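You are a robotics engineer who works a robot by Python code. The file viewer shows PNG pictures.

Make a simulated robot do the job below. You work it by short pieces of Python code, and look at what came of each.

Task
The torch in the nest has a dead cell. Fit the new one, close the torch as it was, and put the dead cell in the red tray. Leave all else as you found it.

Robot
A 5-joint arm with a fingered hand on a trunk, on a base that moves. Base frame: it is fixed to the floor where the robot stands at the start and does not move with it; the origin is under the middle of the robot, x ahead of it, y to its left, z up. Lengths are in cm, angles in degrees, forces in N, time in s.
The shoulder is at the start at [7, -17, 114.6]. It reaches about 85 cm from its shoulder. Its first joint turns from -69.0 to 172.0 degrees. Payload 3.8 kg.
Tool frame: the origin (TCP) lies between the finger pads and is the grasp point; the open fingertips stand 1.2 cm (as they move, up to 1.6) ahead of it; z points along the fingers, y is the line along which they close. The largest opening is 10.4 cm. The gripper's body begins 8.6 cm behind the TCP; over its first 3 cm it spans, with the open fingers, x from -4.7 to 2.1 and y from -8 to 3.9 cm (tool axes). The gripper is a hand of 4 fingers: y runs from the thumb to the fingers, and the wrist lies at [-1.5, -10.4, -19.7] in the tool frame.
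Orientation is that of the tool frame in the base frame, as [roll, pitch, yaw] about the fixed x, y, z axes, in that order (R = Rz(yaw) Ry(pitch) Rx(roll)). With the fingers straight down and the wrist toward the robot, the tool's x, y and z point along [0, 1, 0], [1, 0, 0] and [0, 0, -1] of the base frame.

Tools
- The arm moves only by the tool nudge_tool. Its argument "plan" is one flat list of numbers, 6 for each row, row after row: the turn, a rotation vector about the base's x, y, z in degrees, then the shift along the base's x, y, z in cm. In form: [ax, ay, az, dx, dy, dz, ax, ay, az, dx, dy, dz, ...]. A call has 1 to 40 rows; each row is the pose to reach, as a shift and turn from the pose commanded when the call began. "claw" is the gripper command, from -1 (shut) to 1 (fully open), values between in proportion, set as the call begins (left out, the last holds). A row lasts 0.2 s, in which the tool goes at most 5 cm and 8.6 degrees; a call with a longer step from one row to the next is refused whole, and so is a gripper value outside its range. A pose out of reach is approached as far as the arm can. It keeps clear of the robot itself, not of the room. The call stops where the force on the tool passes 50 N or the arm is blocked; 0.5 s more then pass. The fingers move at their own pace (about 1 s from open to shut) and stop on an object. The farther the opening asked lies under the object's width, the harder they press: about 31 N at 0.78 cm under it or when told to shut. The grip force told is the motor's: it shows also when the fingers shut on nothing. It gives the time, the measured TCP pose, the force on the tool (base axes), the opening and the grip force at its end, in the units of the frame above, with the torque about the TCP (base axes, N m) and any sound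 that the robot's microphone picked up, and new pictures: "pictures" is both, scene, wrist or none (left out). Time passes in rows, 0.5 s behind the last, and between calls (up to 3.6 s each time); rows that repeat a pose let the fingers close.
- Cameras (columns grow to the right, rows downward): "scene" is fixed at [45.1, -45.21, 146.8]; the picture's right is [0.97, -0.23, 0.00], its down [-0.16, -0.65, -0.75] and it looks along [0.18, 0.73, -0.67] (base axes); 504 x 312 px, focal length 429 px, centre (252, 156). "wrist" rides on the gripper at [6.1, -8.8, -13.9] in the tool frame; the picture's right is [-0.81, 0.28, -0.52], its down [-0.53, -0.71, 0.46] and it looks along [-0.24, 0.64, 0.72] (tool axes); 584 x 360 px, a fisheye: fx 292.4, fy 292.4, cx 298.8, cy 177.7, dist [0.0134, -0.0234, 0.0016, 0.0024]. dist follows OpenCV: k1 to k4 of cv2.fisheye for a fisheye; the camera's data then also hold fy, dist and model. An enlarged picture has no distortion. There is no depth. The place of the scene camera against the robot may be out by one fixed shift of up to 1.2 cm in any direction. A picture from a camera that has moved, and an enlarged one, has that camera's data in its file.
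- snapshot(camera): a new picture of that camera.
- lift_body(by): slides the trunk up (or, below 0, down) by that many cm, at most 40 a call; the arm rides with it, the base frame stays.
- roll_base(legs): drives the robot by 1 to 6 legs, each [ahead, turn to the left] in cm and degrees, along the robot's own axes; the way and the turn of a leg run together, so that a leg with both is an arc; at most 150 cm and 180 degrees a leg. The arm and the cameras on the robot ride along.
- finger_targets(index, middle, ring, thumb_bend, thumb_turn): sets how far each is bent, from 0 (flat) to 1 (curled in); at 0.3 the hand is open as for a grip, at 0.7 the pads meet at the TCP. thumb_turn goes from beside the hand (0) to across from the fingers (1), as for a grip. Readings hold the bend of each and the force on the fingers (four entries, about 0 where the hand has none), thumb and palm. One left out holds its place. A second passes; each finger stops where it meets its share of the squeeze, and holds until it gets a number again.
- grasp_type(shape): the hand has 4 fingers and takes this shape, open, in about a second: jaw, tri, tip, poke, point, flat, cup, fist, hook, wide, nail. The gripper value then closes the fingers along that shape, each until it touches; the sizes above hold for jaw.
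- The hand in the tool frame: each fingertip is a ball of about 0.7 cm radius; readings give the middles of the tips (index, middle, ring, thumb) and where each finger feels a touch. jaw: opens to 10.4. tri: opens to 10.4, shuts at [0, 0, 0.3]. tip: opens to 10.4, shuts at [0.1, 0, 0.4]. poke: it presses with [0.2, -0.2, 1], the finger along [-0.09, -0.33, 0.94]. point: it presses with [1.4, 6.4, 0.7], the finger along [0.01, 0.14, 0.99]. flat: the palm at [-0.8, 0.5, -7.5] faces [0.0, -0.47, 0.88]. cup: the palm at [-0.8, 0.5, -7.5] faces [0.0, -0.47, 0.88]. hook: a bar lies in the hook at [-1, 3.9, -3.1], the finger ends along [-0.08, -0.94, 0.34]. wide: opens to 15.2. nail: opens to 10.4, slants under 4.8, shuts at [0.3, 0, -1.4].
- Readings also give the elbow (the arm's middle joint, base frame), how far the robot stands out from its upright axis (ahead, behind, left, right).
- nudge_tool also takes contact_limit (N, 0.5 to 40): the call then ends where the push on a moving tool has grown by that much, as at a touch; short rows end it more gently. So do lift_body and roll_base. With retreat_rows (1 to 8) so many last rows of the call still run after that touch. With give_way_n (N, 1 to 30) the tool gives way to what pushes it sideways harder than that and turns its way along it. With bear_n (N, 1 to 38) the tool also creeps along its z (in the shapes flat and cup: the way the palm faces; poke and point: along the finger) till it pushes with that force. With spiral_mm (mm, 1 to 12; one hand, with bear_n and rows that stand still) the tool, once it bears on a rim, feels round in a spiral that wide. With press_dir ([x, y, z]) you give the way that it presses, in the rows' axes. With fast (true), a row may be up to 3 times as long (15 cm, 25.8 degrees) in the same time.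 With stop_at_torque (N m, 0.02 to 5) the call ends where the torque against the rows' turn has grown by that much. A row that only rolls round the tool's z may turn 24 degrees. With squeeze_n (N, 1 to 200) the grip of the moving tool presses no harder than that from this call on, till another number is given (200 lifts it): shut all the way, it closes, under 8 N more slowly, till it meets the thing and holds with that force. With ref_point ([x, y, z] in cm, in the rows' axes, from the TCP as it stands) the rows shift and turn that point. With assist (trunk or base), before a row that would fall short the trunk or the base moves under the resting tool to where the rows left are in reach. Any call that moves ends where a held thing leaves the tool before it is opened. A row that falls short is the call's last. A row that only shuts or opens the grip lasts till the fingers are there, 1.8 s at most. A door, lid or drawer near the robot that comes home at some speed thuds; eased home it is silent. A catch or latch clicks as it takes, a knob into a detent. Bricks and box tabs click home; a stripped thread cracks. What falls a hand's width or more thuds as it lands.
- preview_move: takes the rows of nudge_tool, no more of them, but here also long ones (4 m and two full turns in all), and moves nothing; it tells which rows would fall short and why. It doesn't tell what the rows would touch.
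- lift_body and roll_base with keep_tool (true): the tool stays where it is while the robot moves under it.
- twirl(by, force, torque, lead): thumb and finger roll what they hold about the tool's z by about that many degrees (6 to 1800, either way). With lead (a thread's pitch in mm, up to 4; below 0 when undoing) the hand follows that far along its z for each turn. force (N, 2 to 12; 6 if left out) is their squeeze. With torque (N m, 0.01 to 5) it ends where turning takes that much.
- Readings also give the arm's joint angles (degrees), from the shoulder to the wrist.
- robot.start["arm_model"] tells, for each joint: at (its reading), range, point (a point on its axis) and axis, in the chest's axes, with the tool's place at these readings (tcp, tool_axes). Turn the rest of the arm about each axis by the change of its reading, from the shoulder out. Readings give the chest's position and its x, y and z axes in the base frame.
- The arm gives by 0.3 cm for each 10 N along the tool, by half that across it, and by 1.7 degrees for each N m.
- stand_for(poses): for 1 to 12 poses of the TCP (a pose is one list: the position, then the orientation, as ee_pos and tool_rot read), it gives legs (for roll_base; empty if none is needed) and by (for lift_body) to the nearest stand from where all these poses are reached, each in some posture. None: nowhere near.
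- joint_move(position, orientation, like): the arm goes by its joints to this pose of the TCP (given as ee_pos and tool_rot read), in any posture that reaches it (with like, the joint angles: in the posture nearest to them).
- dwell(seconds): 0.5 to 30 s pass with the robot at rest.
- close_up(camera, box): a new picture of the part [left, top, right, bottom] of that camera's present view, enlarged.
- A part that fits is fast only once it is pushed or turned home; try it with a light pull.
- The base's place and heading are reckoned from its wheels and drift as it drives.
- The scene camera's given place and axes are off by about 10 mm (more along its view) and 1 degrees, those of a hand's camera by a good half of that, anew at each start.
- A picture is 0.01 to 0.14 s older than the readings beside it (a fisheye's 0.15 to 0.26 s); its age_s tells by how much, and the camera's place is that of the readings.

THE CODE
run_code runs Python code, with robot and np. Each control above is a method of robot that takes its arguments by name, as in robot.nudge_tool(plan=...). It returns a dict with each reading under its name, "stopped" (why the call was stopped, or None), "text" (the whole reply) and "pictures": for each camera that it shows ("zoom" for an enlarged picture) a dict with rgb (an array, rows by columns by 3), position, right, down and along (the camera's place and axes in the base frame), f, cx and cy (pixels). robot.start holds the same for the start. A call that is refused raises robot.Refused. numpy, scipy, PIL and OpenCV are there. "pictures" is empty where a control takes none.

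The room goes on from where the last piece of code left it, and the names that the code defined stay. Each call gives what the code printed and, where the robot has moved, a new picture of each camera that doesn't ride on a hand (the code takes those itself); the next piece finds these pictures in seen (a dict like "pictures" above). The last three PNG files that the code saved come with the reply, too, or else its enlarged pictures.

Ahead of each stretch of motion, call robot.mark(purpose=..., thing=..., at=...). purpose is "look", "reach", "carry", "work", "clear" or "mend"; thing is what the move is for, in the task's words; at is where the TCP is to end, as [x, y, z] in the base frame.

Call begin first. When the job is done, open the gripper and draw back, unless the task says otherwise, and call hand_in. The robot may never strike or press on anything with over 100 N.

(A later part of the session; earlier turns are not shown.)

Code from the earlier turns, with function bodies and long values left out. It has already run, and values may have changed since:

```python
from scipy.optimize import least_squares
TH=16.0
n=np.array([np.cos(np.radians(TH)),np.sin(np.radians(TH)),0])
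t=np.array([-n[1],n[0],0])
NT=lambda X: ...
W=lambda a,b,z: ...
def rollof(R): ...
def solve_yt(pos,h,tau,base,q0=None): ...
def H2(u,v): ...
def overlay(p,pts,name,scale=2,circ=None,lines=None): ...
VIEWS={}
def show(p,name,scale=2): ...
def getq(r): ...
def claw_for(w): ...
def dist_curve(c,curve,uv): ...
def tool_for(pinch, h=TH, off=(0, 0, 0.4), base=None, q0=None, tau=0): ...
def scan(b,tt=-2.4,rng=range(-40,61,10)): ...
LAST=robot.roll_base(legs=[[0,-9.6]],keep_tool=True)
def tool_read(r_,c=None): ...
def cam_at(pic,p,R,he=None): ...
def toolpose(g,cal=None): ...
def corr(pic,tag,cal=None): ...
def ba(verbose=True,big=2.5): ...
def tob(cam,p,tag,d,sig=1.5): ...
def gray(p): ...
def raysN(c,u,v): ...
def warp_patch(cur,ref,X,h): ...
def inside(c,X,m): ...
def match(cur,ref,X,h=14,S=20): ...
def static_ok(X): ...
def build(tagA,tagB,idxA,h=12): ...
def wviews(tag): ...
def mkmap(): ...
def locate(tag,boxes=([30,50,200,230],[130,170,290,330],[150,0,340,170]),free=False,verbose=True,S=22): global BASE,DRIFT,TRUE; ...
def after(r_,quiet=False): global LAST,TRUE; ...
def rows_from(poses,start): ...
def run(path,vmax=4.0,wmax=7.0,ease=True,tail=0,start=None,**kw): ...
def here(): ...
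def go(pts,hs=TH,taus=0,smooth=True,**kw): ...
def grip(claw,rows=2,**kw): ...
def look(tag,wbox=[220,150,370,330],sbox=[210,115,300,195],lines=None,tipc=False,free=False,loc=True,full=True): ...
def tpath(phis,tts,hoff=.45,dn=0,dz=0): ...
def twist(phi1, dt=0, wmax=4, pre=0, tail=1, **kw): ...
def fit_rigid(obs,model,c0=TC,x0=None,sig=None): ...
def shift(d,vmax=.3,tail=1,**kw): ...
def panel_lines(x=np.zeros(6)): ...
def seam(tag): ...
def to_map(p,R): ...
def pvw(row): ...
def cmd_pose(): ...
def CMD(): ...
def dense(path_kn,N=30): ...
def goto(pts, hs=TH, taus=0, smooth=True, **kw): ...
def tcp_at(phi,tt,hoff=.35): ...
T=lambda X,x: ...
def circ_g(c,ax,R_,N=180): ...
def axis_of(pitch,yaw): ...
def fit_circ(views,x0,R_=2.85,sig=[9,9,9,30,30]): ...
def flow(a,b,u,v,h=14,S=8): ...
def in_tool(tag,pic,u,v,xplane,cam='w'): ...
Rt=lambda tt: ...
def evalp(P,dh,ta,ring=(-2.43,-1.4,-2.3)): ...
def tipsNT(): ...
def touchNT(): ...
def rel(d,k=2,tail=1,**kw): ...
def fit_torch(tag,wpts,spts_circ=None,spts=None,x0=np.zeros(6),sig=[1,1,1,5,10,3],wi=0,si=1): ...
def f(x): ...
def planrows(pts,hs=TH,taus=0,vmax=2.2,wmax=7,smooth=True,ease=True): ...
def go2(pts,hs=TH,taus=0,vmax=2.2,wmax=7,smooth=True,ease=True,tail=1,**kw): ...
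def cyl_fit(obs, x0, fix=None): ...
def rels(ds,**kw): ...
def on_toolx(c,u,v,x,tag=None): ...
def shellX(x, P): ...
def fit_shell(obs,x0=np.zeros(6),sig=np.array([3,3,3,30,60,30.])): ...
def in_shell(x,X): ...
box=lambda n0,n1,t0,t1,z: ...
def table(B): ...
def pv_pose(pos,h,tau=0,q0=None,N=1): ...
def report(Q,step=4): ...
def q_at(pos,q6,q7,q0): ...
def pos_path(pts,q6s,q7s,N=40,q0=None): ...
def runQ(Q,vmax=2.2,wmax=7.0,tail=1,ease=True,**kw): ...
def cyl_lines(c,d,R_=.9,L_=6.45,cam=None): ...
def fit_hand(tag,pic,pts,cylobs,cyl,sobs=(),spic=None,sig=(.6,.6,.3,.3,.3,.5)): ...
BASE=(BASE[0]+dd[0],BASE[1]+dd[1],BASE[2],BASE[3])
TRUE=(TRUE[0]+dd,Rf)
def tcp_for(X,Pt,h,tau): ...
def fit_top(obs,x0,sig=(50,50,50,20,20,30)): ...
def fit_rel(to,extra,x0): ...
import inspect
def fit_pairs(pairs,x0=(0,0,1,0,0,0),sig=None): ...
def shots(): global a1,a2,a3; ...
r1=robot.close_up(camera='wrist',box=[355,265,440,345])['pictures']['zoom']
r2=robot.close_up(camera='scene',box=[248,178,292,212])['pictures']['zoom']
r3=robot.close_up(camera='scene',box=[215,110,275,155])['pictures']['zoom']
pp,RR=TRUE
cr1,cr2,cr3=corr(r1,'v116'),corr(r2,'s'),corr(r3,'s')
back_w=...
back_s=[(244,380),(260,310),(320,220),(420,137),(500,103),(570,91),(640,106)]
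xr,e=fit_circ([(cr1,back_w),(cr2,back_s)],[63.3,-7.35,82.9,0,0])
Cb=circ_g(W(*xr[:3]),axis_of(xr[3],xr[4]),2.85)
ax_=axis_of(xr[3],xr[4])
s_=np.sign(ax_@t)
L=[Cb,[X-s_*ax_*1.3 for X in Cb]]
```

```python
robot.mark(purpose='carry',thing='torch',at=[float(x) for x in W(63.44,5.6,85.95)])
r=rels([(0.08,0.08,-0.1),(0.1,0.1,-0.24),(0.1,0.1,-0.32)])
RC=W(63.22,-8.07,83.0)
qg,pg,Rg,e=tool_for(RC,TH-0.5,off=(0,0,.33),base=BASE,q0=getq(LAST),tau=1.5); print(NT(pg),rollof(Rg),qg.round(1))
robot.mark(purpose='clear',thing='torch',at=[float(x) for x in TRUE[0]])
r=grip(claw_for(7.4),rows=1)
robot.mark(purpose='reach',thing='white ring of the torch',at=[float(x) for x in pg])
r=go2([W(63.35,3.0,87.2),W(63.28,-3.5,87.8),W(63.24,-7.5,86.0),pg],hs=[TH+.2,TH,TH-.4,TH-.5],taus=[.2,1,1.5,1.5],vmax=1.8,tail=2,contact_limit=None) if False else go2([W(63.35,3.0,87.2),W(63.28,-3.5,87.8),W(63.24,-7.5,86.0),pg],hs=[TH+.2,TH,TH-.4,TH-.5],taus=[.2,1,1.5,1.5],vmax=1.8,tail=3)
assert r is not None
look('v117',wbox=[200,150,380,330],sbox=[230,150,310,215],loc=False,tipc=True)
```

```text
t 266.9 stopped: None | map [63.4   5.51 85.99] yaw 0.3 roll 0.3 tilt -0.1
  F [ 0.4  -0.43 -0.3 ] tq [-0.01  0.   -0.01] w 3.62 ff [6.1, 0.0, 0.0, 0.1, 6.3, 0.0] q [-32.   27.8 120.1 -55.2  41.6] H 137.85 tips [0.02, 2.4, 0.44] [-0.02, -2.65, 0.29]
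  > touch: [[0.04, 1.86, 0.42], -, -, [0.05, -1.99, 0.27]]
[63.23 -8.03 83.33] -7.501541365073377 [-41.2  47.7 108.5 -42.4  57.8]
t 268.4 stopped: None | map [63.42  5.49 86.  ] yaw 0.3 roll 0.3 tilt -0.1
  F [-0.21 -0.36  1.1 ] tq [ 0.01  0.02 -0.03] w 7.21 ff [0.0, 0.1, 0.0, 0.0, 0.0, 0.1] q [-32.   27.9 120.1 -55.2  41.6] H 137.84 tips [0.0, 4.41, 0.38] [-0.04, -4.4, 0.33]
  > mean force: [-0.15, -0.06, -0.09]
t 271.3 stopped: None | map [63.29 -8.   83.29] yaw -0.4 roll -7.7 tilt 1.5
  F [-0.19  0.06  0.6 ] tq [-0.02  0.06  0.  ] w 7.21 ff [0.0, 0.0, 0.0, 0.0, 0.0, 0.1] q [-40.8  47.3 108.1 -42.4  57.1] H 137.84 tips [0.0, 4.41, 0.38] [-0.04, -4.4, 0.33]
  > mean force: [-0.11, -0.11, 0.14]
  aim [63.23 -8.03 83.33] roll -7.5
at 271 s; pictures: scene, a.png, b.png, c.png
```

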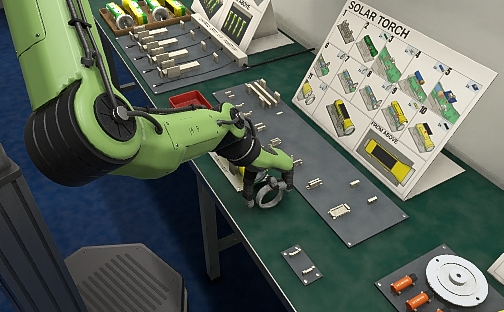

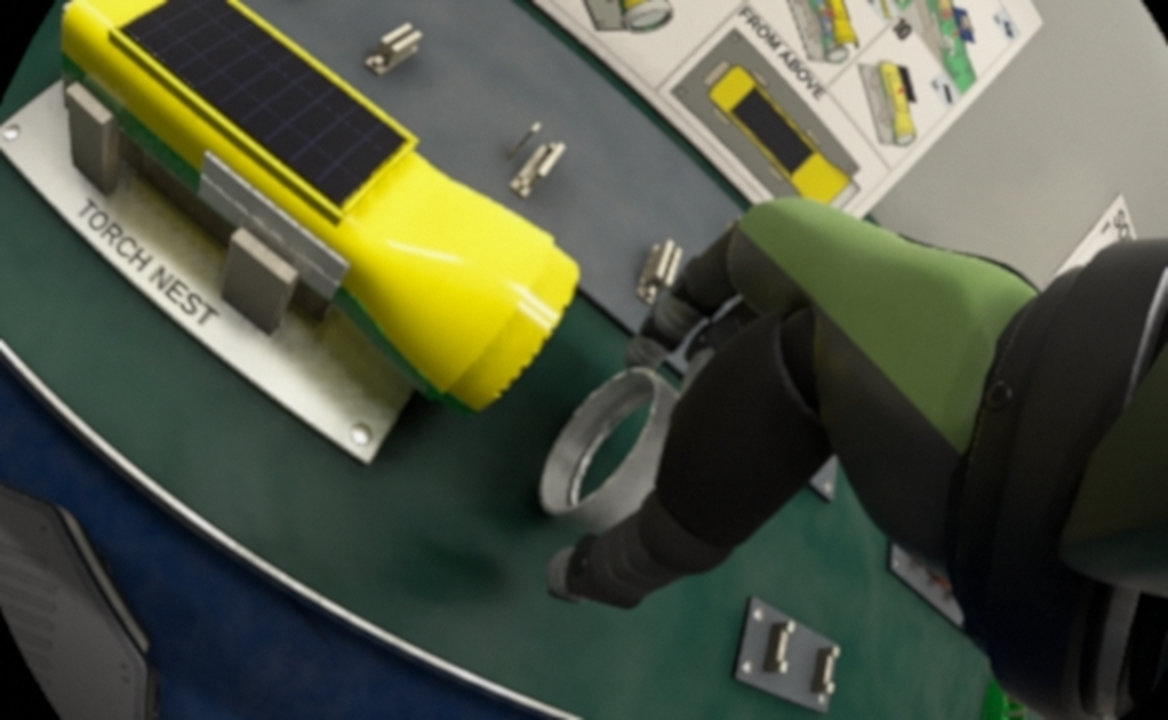

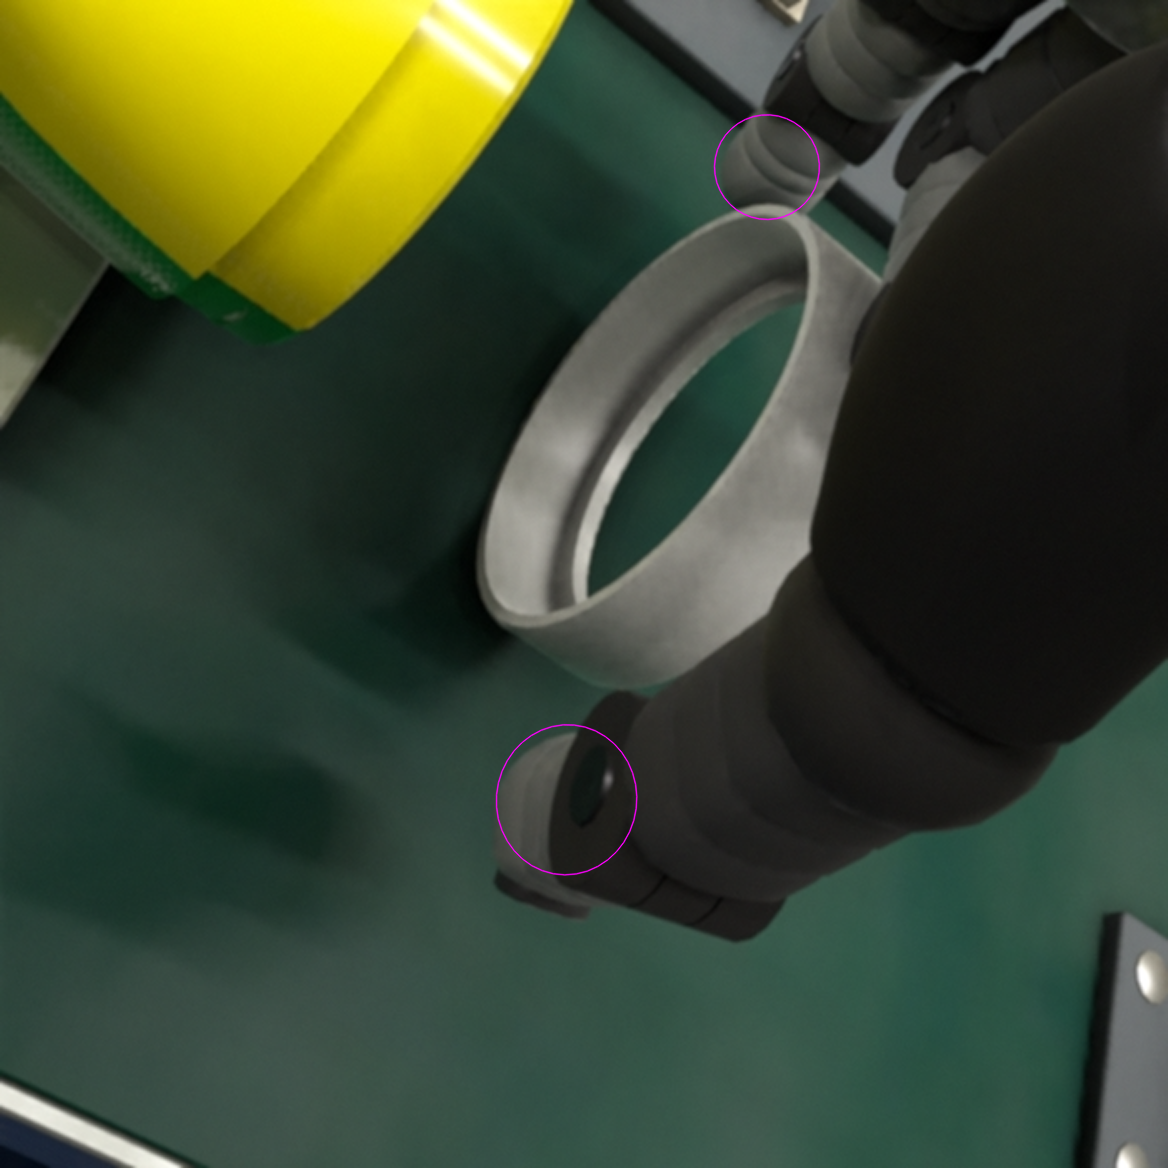

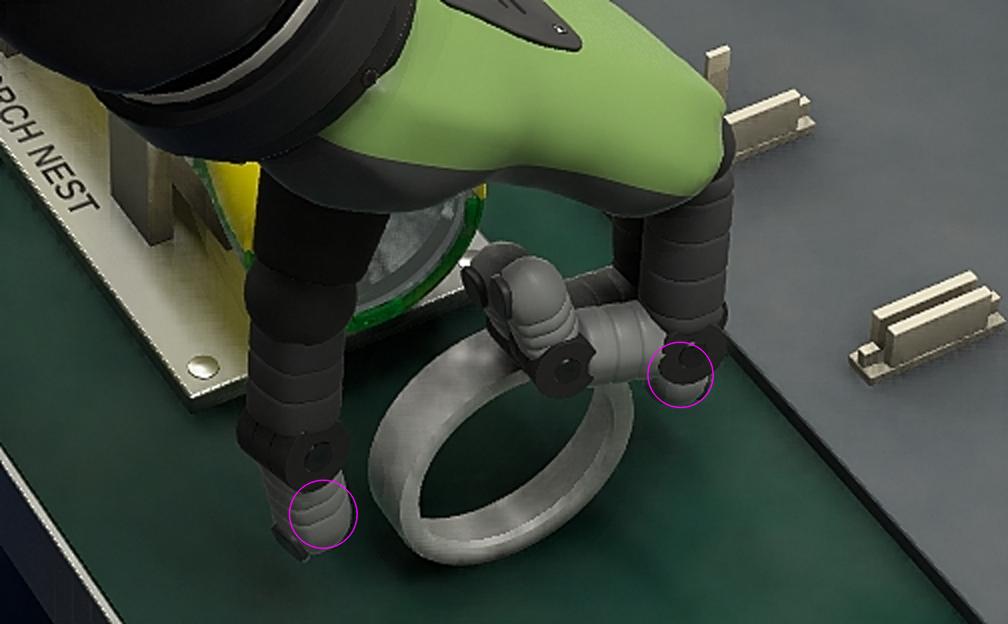

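```python
locate2('v117',boxes=([0,0,200,200],[100,130,280,300],[150,0,340,170],[340,260,460,360]))
cw=corr(VIEWS['v117'][0],'v117')
back_w=[(477,565),(490,500),(540,395),(600,315),(680,240),(765,205),(805,220),(820,280),(800,370),(740,470),(640,570),(560,622),(520,628),(490,610)]
xr2,e=fit_circ([(cw,back_w)],xr); print(xr2,e)
pp,RR=TRUE; print('ring back centre in tool',RR.T@(W(*xr2[:3])-pp),'axis',RR.T@axis_of(xr2[3],xr2[4]))
print(NT(pp+RR@np.array(LAST['fingertips'][0])),NT(pp+RR@np.array(LAST['fingertips'][3])))
```

```text
locate v117 n 50 inl 47 med 0.43 corr [-0.03  0.07 -0.04] [0.02 0.03 0.41] -> NT [63.24 -7.96 83.22] yaw -0.00 roll -7.65 tilt 1.56
[63.21 -7.34 82.96  0.67 -1.27] 2.0417884426316872
ring back centre in tool [ 0.65 -0.02  0.18] axis [ 0.99  0.02 -0.15]
[67.64 -8.01 82.73] [58.83 -8.04 83.02]
at 271 s; pictures: 1357_zoom.png, 1358_zoom.png, 1359_zoom.png
```

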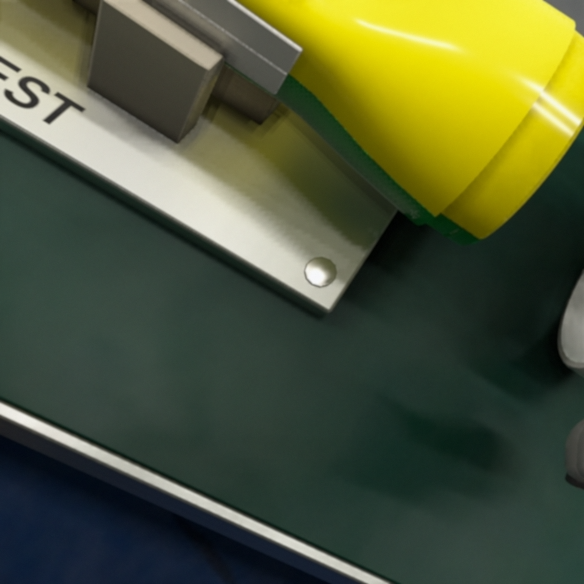

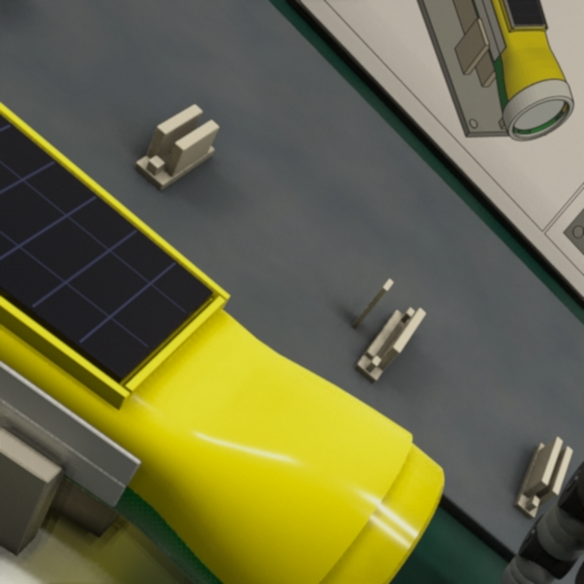

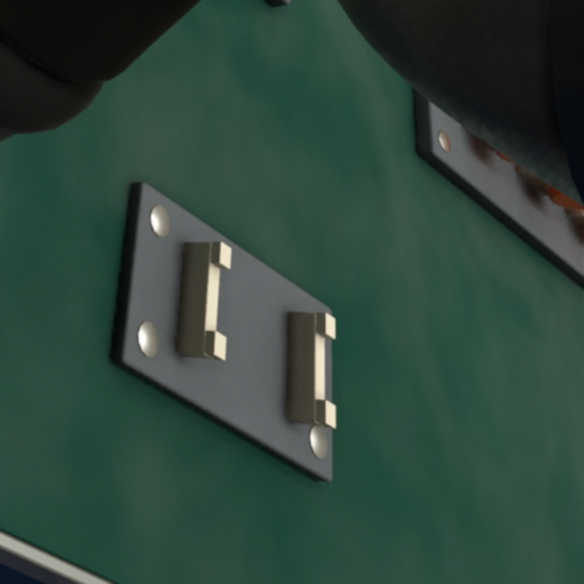

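```python
r=grip(-1,rows=3,squeeze_n=7.5)
look('v118',wbox=[200,130,380,310],sbox=[230,150,310,215],loc=False)
h1=robot.close_up(camera='wrist',box=[195,105,305,215])['pictures']['zoom']; show(h1,'a.png')
```

```text
t 273.2 stopped: None | map [63.24 -8.02 83.28] yaw -0.4 roll -7.7 tilt 1.5
  F [-0.27 -0.23  0.6 ] tq [-0.02  0.01 -0.01] w 5.13 ff [7.1, 0.0, 0.0, 0.0, 7.0, 0.0] q [-40.9  47.3 108.1 -42.4  57.1] H 137.85 tips [-0.01, 3.22, 0.38] [0.03, -3.48, 0.26]
  > mean force: [0.07, 0.07, 0.09]
  > touch: [[0.0, 2.69, 0.36], -, -, [-0.02, -3.04, 0.29]]
at 273 s; pictures: scene, b.png, c.png, a.png
```

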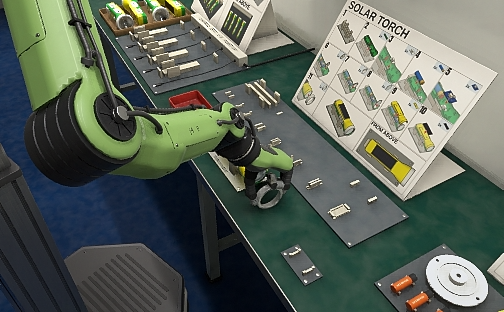

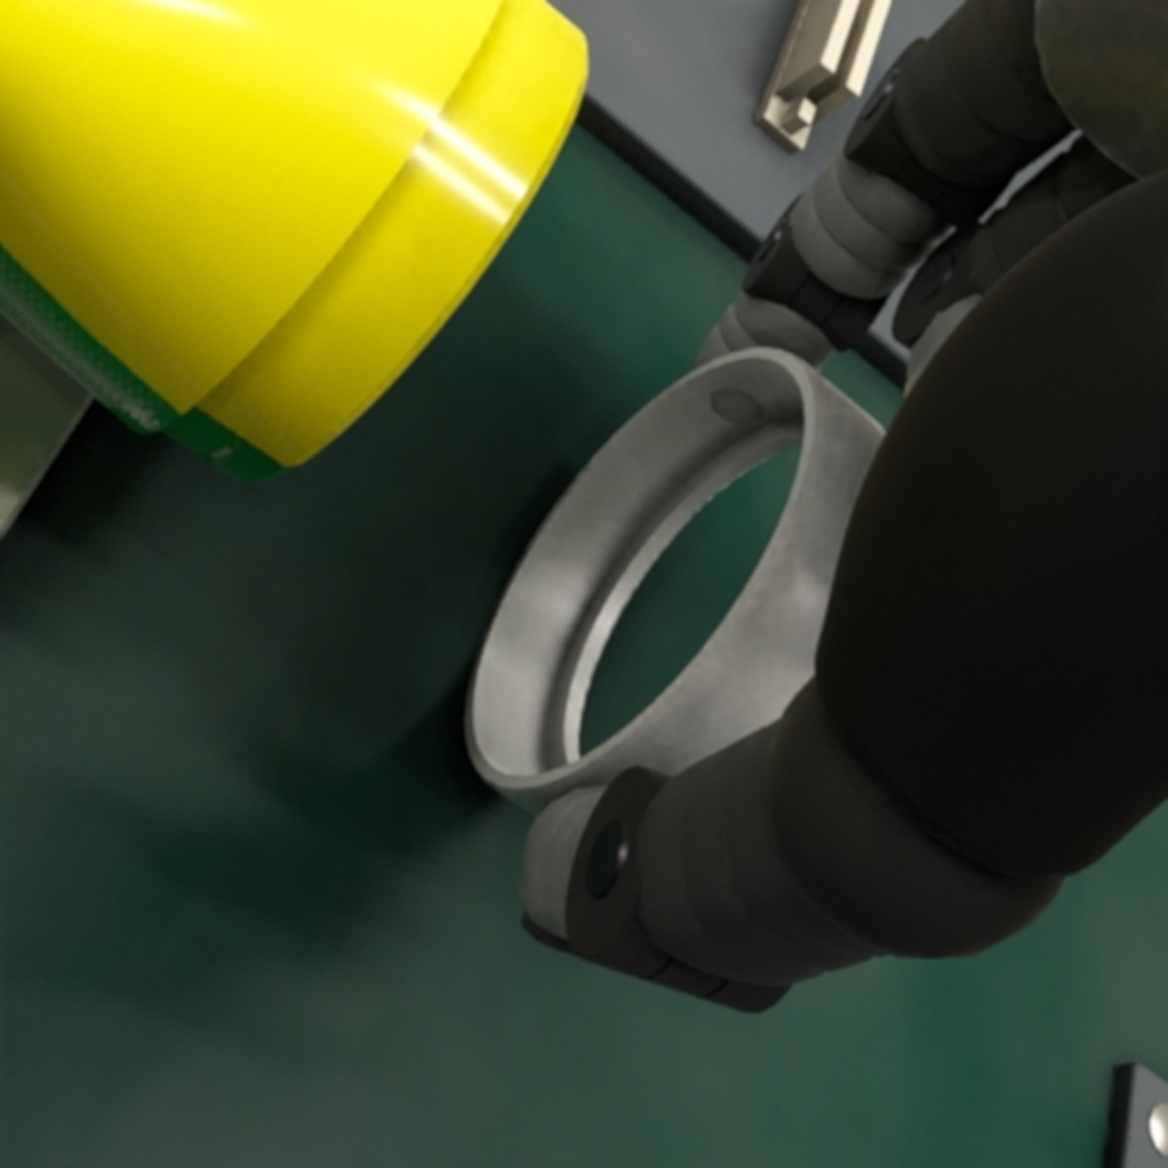

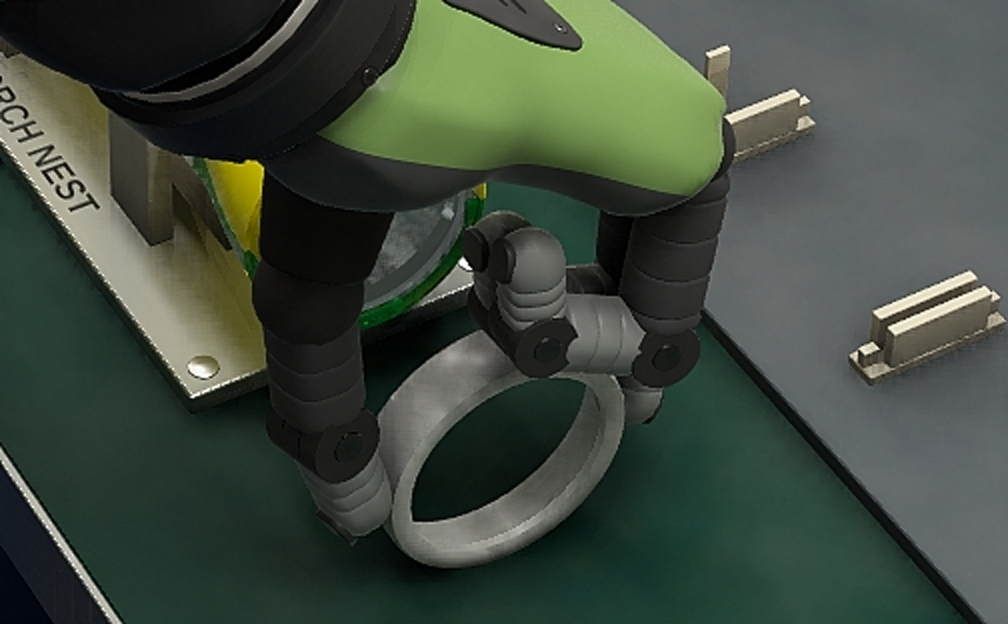

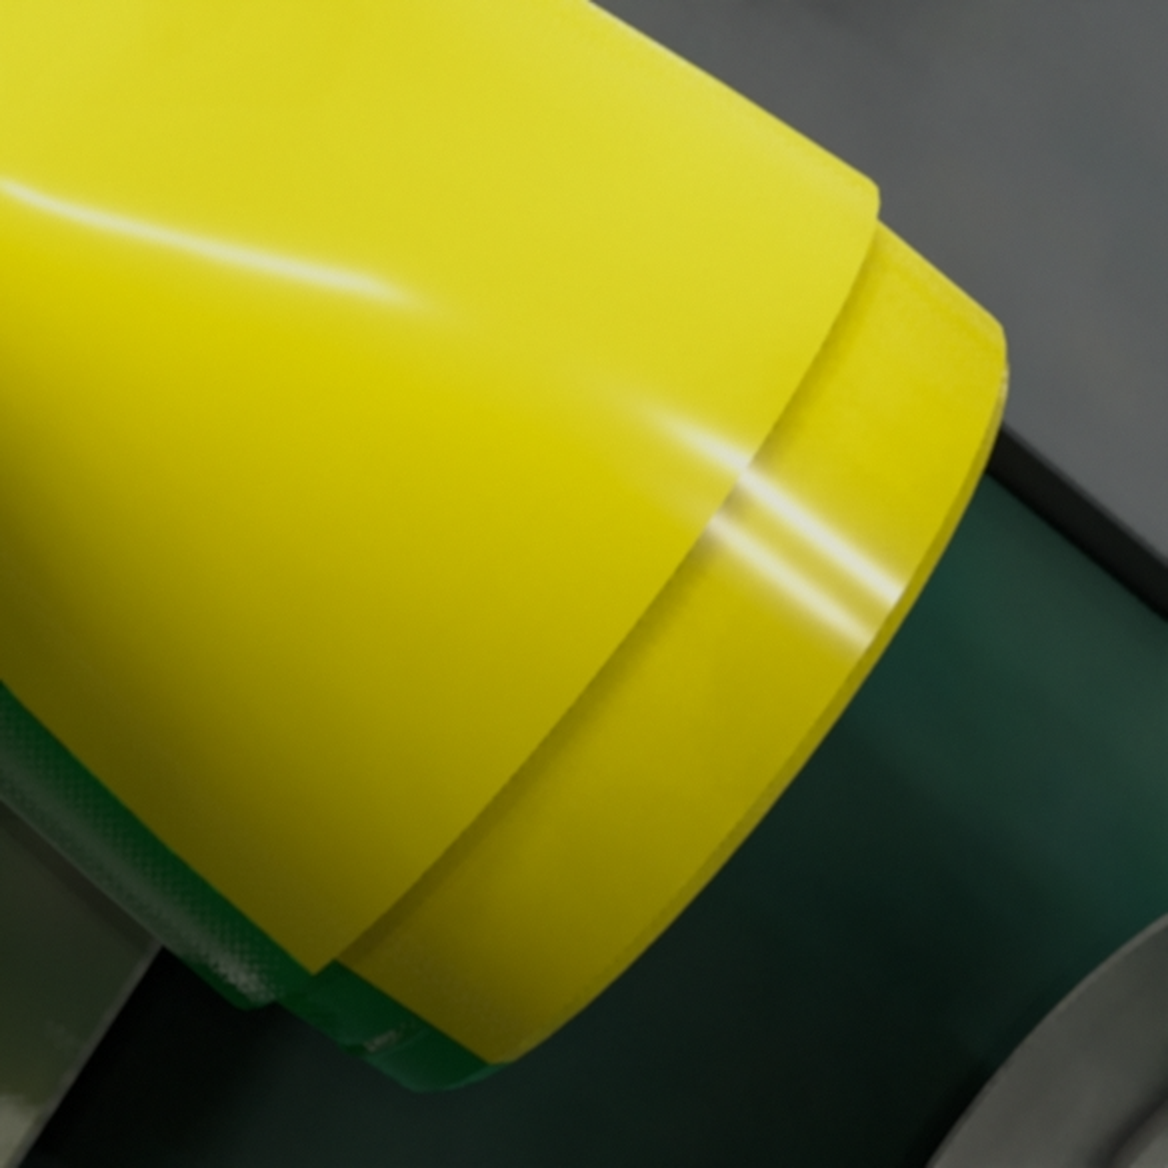

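```python
locate2('v118',boxes=([0,0,200,200],[100,130,280,300],[150,0,340,170],[340,260,460,360]))
cw=corr(VIEWS['v118'][0],'v118'); ch=corr(h1,'v118')
back_w=[(465,725),(480,650),(530,545),(600,450),(680,378),(755,346),(800,358),(817,420),(805,490),(770,570),(700,660),(610,750),(560,782),(520,790),(490,782),(472,758)]
xr3,e=fit_circ([(cw,back_w)],xr2); print('ring',xr3,e)
pp,RR=TRUE; RT=RR.T@(W(*xr3[:3])-pp); RA=RR.T@axis_of(xr3[3],xr3[4]); print('in tool',RT,RA)
stp=[(878,200),(860,262),(810,365),(745,470),(650,605),(540,745),(430,865),(316,972),(255,1008)]
xs,e=fit_circ([(ch,stp)],[63.3,-1.95,84.63,0,0],R_=2.8,sig=[9,9,9,.05,.5]); print('step',xs,e)
frt=[(1003,330),(985,450),(905,590),(870,642),(780,770),(680,890),(600,975),(530,1040),(490,1063),(425,1090)]
xf,e=fit_circ([(ch,frt)],[63.3,-2.95,84.63,0,0],R_=2.65,sig=[9,9,9,.05,.5]); print('front',xf,e)
overlay(ch,[],'a.png',lines=[circ_g(W(*xs[:3]),axis_of(*xs[3:]),2.8),circ_g(W(*xf[:3]),axis_of(*xf[3:]),2.65)])
overlay(cw,[],'b.png',lines=[circ_g(W(*xr3[:3]),axis_of(*xr3[3:]),2.85),circ_g(W(*xr3[:3]),axis_of(*xr3[3:]),2.7)])
cs=corr(VIEWS['v118'][1],'s'); ax_=axis_of(*xr3[3:])
overlay(cs,[],'c.png',lines=[circ_g(W(*xr3[:3]),ax_,2.85),circ_g(W(*xr3[:3])-1.35*ax_,ax_,2.85),circ_g(W(*xf[:3]),axis_of(*xf[3:]),2.65)])
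```

```text
locate v118 n 50 inl 47 med 0.37 corr [ 0.01  0.1  -0.01] [ 0.04 -0.02  0.39] -> NT [63.25 -7.95 83.24] yaw -0.02 roll -7.67 tilt 1.54
ring [62.94 -7.24 83.08 -0.07 -0.87] 1.914679705964913
in tool [ 0.72 -0.31  0.07] [ 0.99  0.01 -0.13]
step [63.16 -1.87 84.7   0.    0.21] 0.8766226704143395
front [63.13 -2.87 84.76 -0.01 -0.13] 1.6853478168187195
at 273 s; pictures: a.png, b.png, c.png
```

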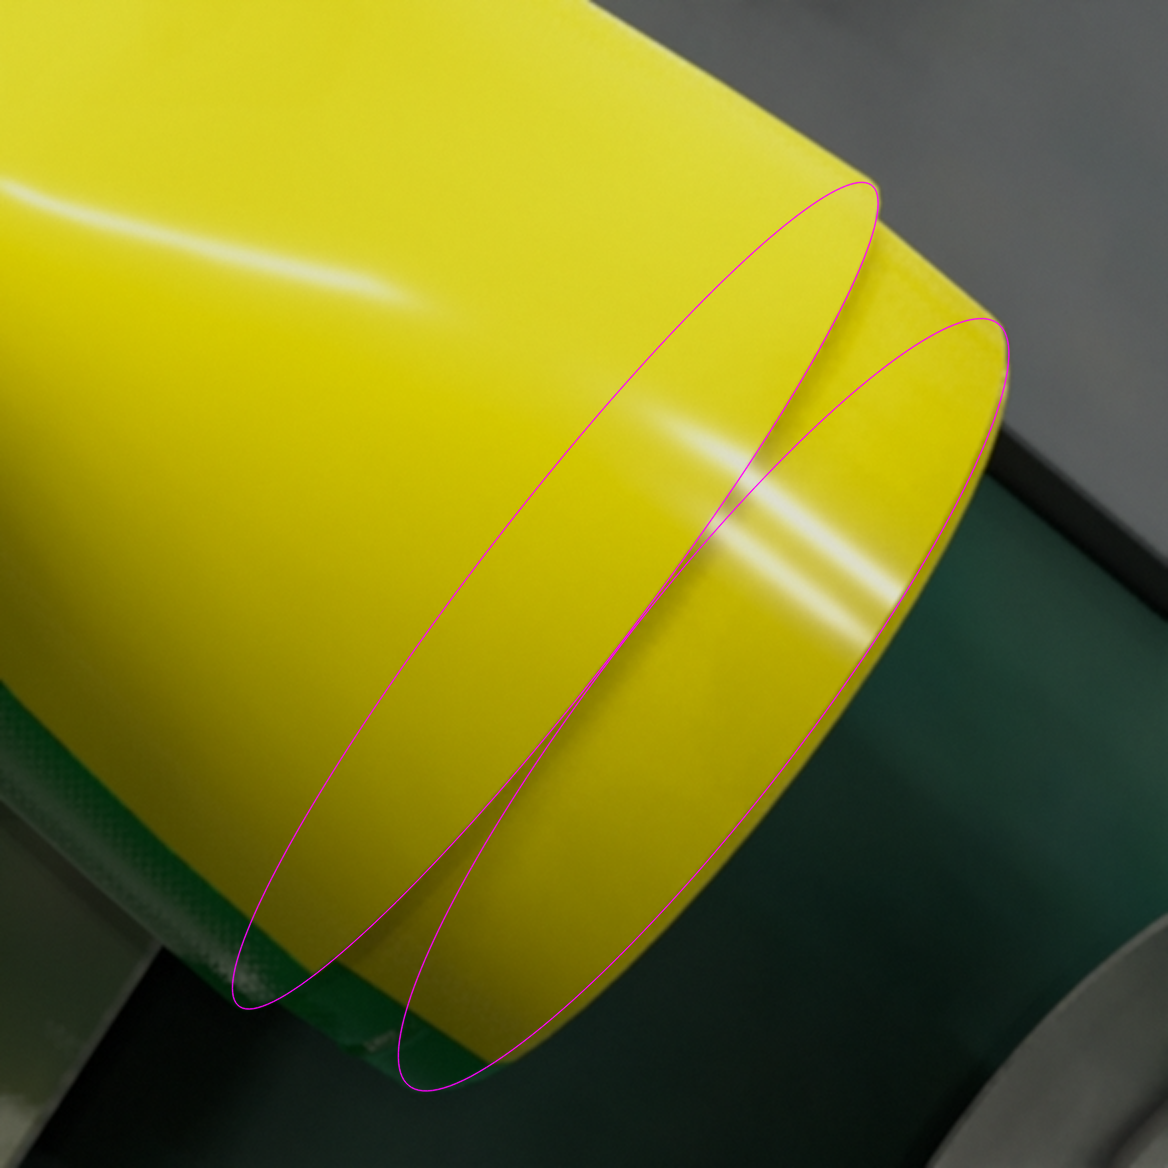

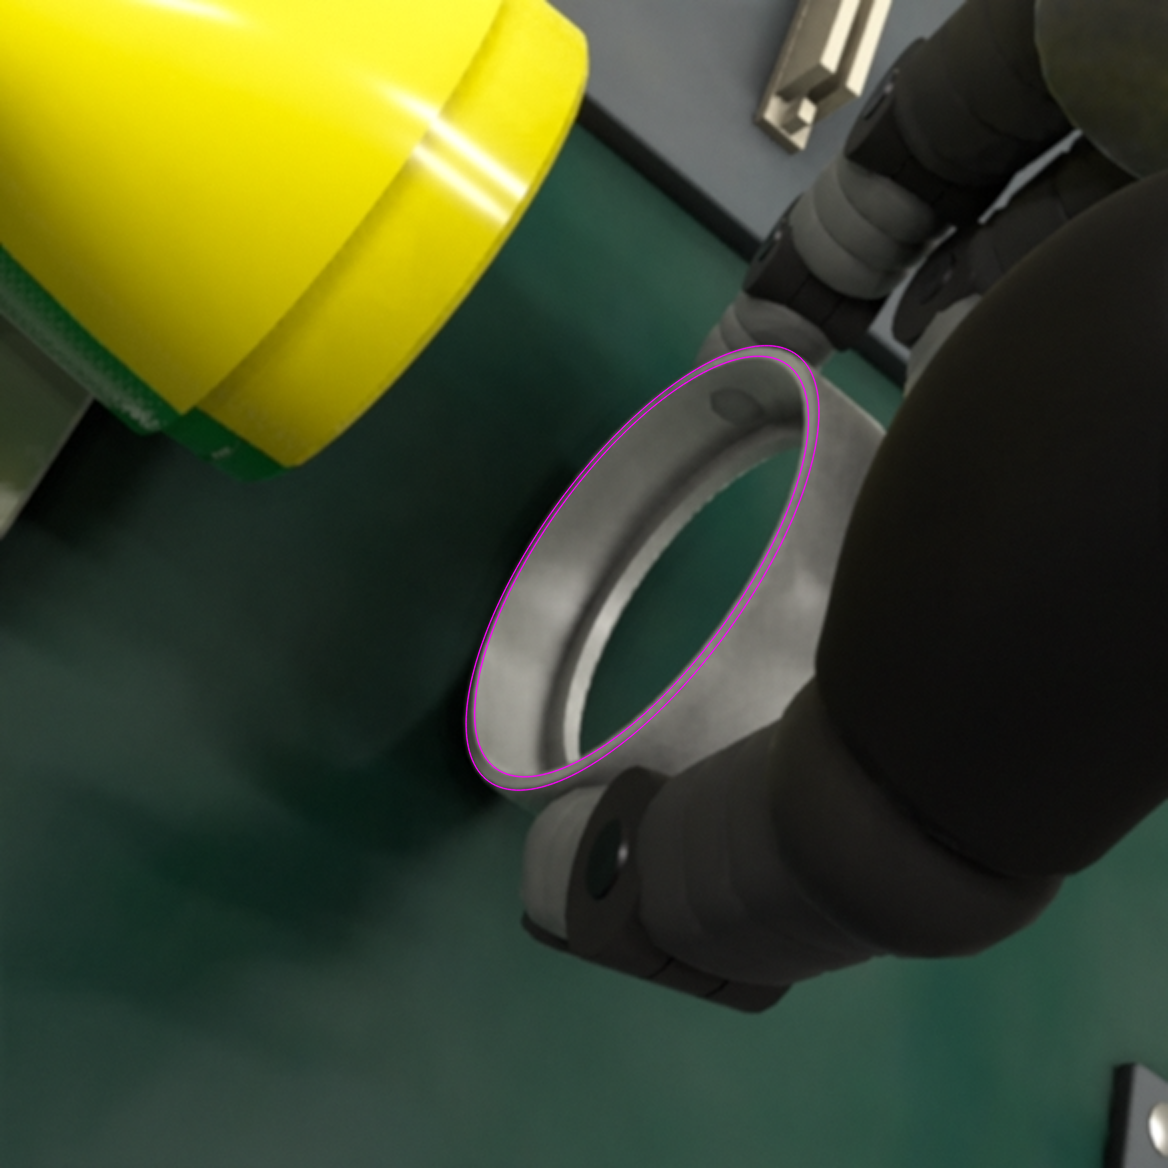

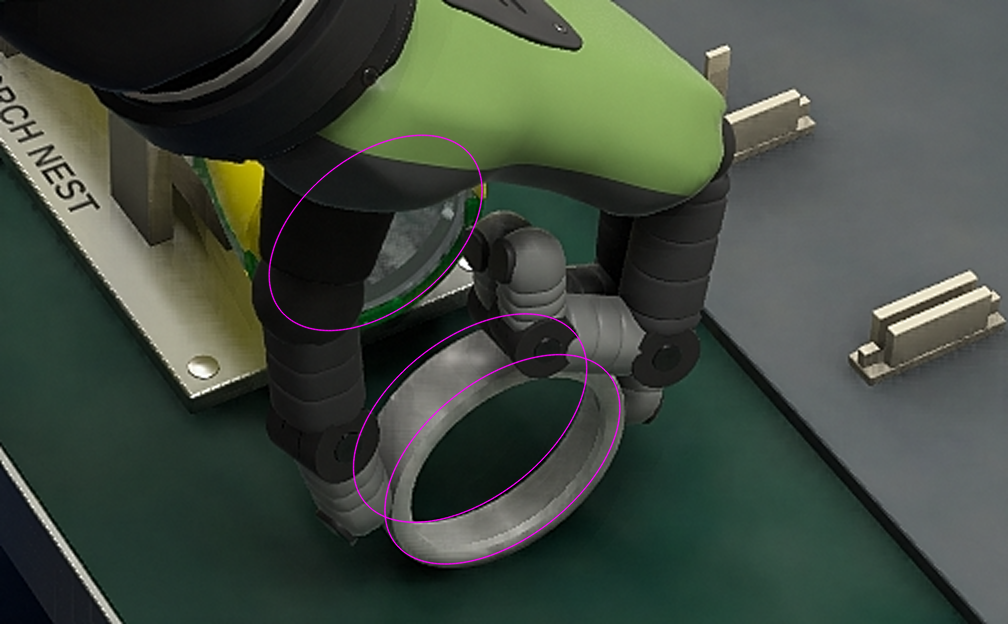

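```python
xr3,e=fit_circ([(cw,back_w)],[63.1,-7.3,82.9,0,-.8],sig=[9,9,.003,30,30]); print(xr3,e)
xf2,e=fit_circ([(ch,frt)],[63.3,-2.95,84.62,0,0],R_=2.65,sig=[9,9,.003,.05,.5]); print('front',xf2,e)
xs2,e=fit_circ([(ch,stp)],[63.3,-1.95,84.62,0,0],R_=2.8,sig=[9,9,.003,.05,.5]); print('step',xs2,e)
RT=RR.T@(W(*xr3[:3])-pp); RA=RR.T@axis_of(xr3[3],xr3[4]); print('in tool',RT,RA)
from scipy.optimize import fsolve
def ring_pose(X,pitch=0,yaw=0):
    def f(x):
        p_,R_=tcp_for(X,RT,TH+x[0],x[1]); a=R_@RA
        return [np.degrees(np.arcsin(a[2]))-pitch,np.degrees(np.arctan2(-(a@n),a@t))-yaw]
    s=least_squares(f,[0.5,2.0],diff_step=1e-2); p_,R_=tcp_for(X,RT,TH+s.x[0],s.x[1]); return p_,R_,TH+s.x[0],s.x[1]
for X in [(63.1,-6.8,84.0),(63.24,-5,84.62),(63.24,-3.45,84.62),(63.24,-1.9,84.62)]:
    p_,R_,h_,ta_=ring_pose(W(*X)); print(X,NT(p_),'%.2f %.2f roll %.2f'%(h_-TH,ta_,rollof(R_)))
```

```text
[63.04 -7.34 82.9   0.35 -0.59] 2.2873829990089334
front [63.23 -2.92 84.62 -0.02 -0.18] 2.158583143429965
step [63.21 -1.89 84.62 -0.    0.11] 1.0433171561019519
in tool [ 0.65 -0.2   0.26] [ 0.99  0.01 -0.14]
(63.1, -6.8, 84.0) [63.31 -7.41 84.35] 0.56 1.44 roll -8.02
(63.24, -5, 84.62) [63.45 -5.61 84.97] 0.56 1.29 roll -8.02
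(63.24, -3.45, 84.62) [63.45 -4.06 84.97] 0.56 1.48 roll -8.02
(63.24, -1.9, 84.62) [63.45 -2.51 84.97] 0.56 1.89 roll -8.01
at 273 s; pictures: none, as the robot has not moved
```

```python
PS=[ring_pose(W(*X),pitch=.2) for X in [(63.1,-7.0,83.9),(63.22,-5.2,84.6),(63.23,-3.5,84.62)]]
robot.mark(purpose='carry',thing='white ring of the torch',at=[float(x) for x in ring_pose(W(63.23,-1.9,84.62),pitch=.2)[0]])
r=go2([p[0] for p in PS],hs=[p[2] for p in PS],taus=[p[3] for p in PS],vmax=0.9,tail=3)
assert r is not None
def ringshots(tag,loc=True):
    global g1,g2,cg1,cg2
    if loc: locate2(tag,boxes=([0,0,200,200],[100,130,280,300],[150,0,340,170],[340,260,460,360]))
    g1=robot.close_up(camera='wrist',box=[245,170,345,270])['pictures']['zoom']
    g2=robot.close_up(camera='scene',box=[236,155,284,195])['pictures']['zoom']
    show(g1,'a.png'); show(g2,'b.png'); cg2=corr(g2,'s')
    if loc: cg1=corr(g1,tag)
ringshots('v119')
```

```text
t 275.4 stopped: None | map [63.51 -4.11 85.01] yaw 0.1 roll -7.8 tilt 1.4
  F [-0.47 -0.18 -0.5 ] tq [-0.   -0.04  0.01] w 5.13 ff [7.1, 0.0, 0.0, 0.1, 7.1, 0.0] q [-38.2  43.3 114.6 -50.4  52.4] H 137.84 tips [-0.01, 3.22, 0.38] [0.03, -3.48, 0.26]
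  > mean force: [0.06, 0.08, -0.08]
  > touch: [[-0.01, 2.73, 0.39], -, -, [0.0, -2.97, 0.2]]
  aim [63.44 -4.11 84.97] roll -7.8
locate v119 n 63 inl 62 med 0.27 corr [-0.01  0.05  0.06] [-0.    0.05  0.3 ] -> NT [63.48 -4.07 85.04] yaw 0.36 roll -7.75 tilt 1.41
at 275 s; pictures: scene, a.png, b.png
```

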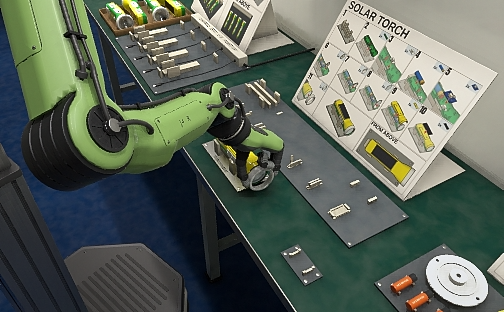

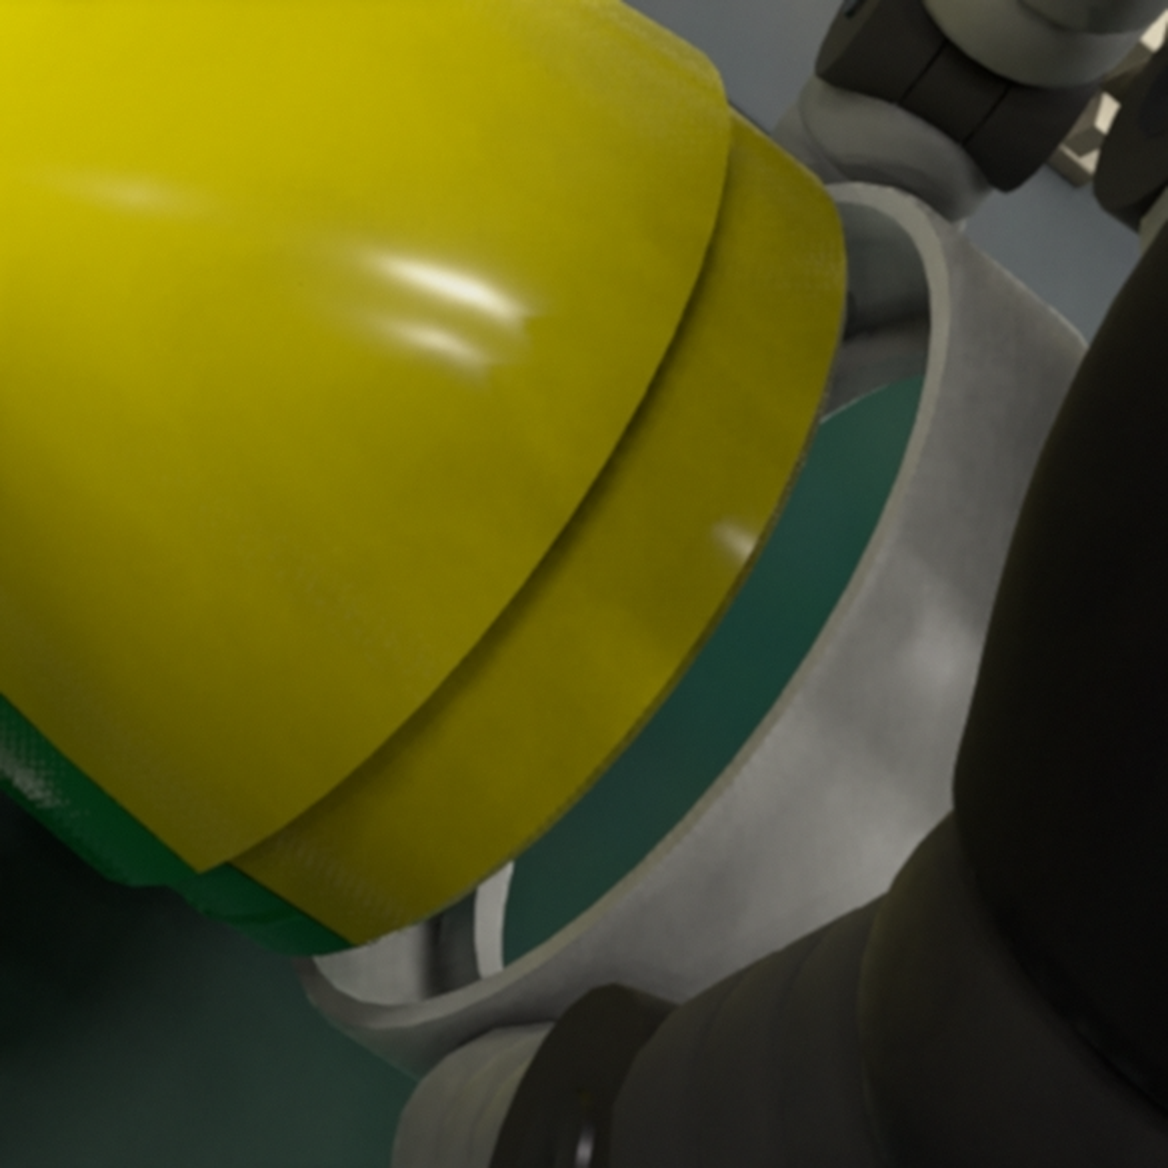

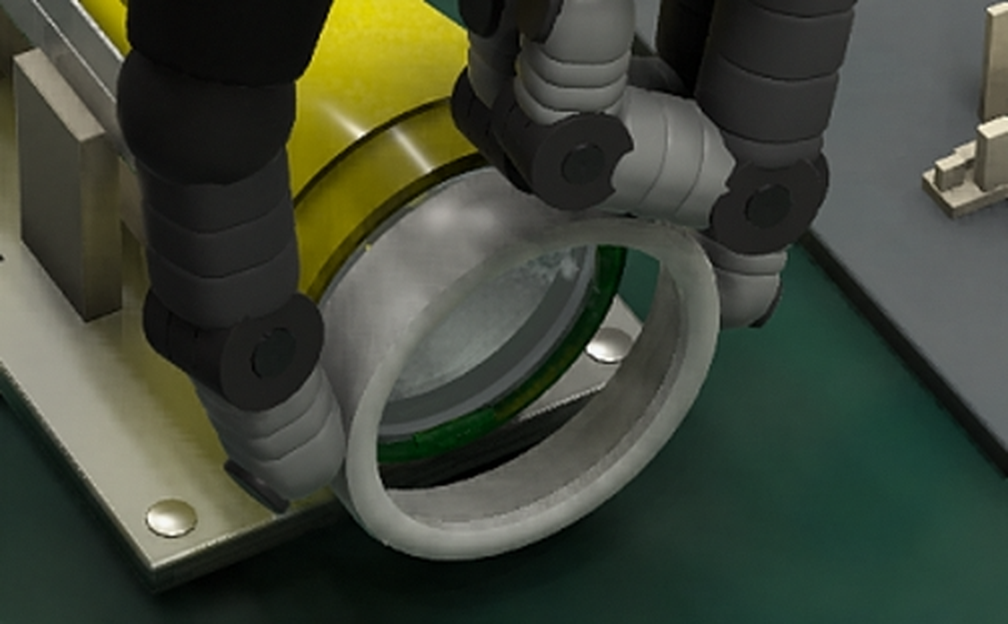

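```python
def fit_multi(obs,x0,sig):
    # obs: (cam,R,dt,uvs)
    x0=np.array(x0,float)
    def f(x):
        a=axis_of(x[3],x[4]); out=[]
        for c,R_,dt,uv in obs: out+=dist_curve(c,circ_g(W(*x[:3])+dt*a,a,R_),[H2(*p) for p in uv])
        return np.r_[out,(x-x0)/np.array(sig)]
    s=least_squares(f,x0,loss='soft_l1'); print(s.x.round(2),'max %.1f rms %.1f'%(np.abs(s.fun).max(),np.sqrt((s.fun**2).mean()))); return s.x
sp_w=[(830,195),(846,270),(830,385),(800,470),(750,565),(680,670),(600,770),(520,850),(440,908),(360,942),(300,955)]
st_w=[(722,85),(730,140),(705,260),(650,385),(570,520),(480,645),(380,755),(290,825),(203,872),(135,885)]
ri_w=[(850,203),(900,222),(930,300),(920,410),(885,510),(830,620),(750,735),(660,840),(570,925),(480,980),(400,1004),(345,992),(318,965)]
ro_w=[(860,182),(920,205),(948,290),(935,410),(895,530),(840,635),(760,750),(670,858),(580,940),(490,1000),(390,1028),(330,1010),(300,970)]
ro_s=[(325,300),(370,245),(430,195),(485,165)]; ri_s=[(385,489),(450,483),(520,453),(590,395),(640,330),(660,265)]
sp_s=[(380,462),(440,455),(500,425),(560,375),(610,310),(626,255),(305,290),(360,225),(420,178),(478,152)]; st_s=[(293,203),(340,160),(400,120),(450,97)]
xS=fit_multi([(cg1,2.65,0,sp_w),(cg1,2.8,1.0,st_w),(cg2,2.65,0,sp_s),(cg2,2.8,1.0,st_s)],[63.23,-2.92,84.62,0,0],[9,9,9,.1,.5])
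xR=fit_multi([(cg1,2.7,0,ri_w),(cg1,2.85,0,ro_w),(cg2,2.85,0,ro_s),(cg2,2.7,0,ri_s)],[63.23,-3.5,84.62,0,0],[9,9,9,9,9])
print('ring - spigot',(xR-xS).round(2))
xS1=fit_multi([(cg1,2.65,0,sp_w),(cg1,2.8,1.0,st_w)],[63.23,-2.92,84.62,0,0],[9,9,9,.1,.5])
xR1=fit_multi([(cg1,2.7,0,ri_w),(cg1,2.85,0,ro_w)],[63.23,-3.5,84.62,0,0],[9,9,9,9,9]); print('wrist only',(xR1-xS1).round(2))
LL=lambda x,R_,dt=0: circ_g(W(*x[:3])+dt*axis_of(*x[3:]),axis_of(*x[3:]),R_)
L=[LL(xS,2.65),LL(xS,2.8,1.0),LL(xR,2.85),LL(xR,2.7)]
overlay(cg1,[],'a.png',lines=L); overlay(cg2,[],'b.png',lines=L+[LL(xR,2.85,-1.35)])
```

```text
[63.21 -2.89 84.65 -0.05  0.05] max 2.3 rms 1.0
[63.26 -3.44 84.71 -0.69 -0.32] max 2.5 rms 0.9
ring - spigot [ 0.05 -0.55  0.05 -0.65 -0.38]
[63.15 -2.83 84.75  0.01  0.32] max 2.6 rms 0.9
[63.23 -3.42 84.74 -0.63 -0.35] max 1.9 rms 0.8
wrist only [ 0.08 -0.59 -0.01 -0.64 -0.67]
at 275 s; pictures: a.png, b.png
```

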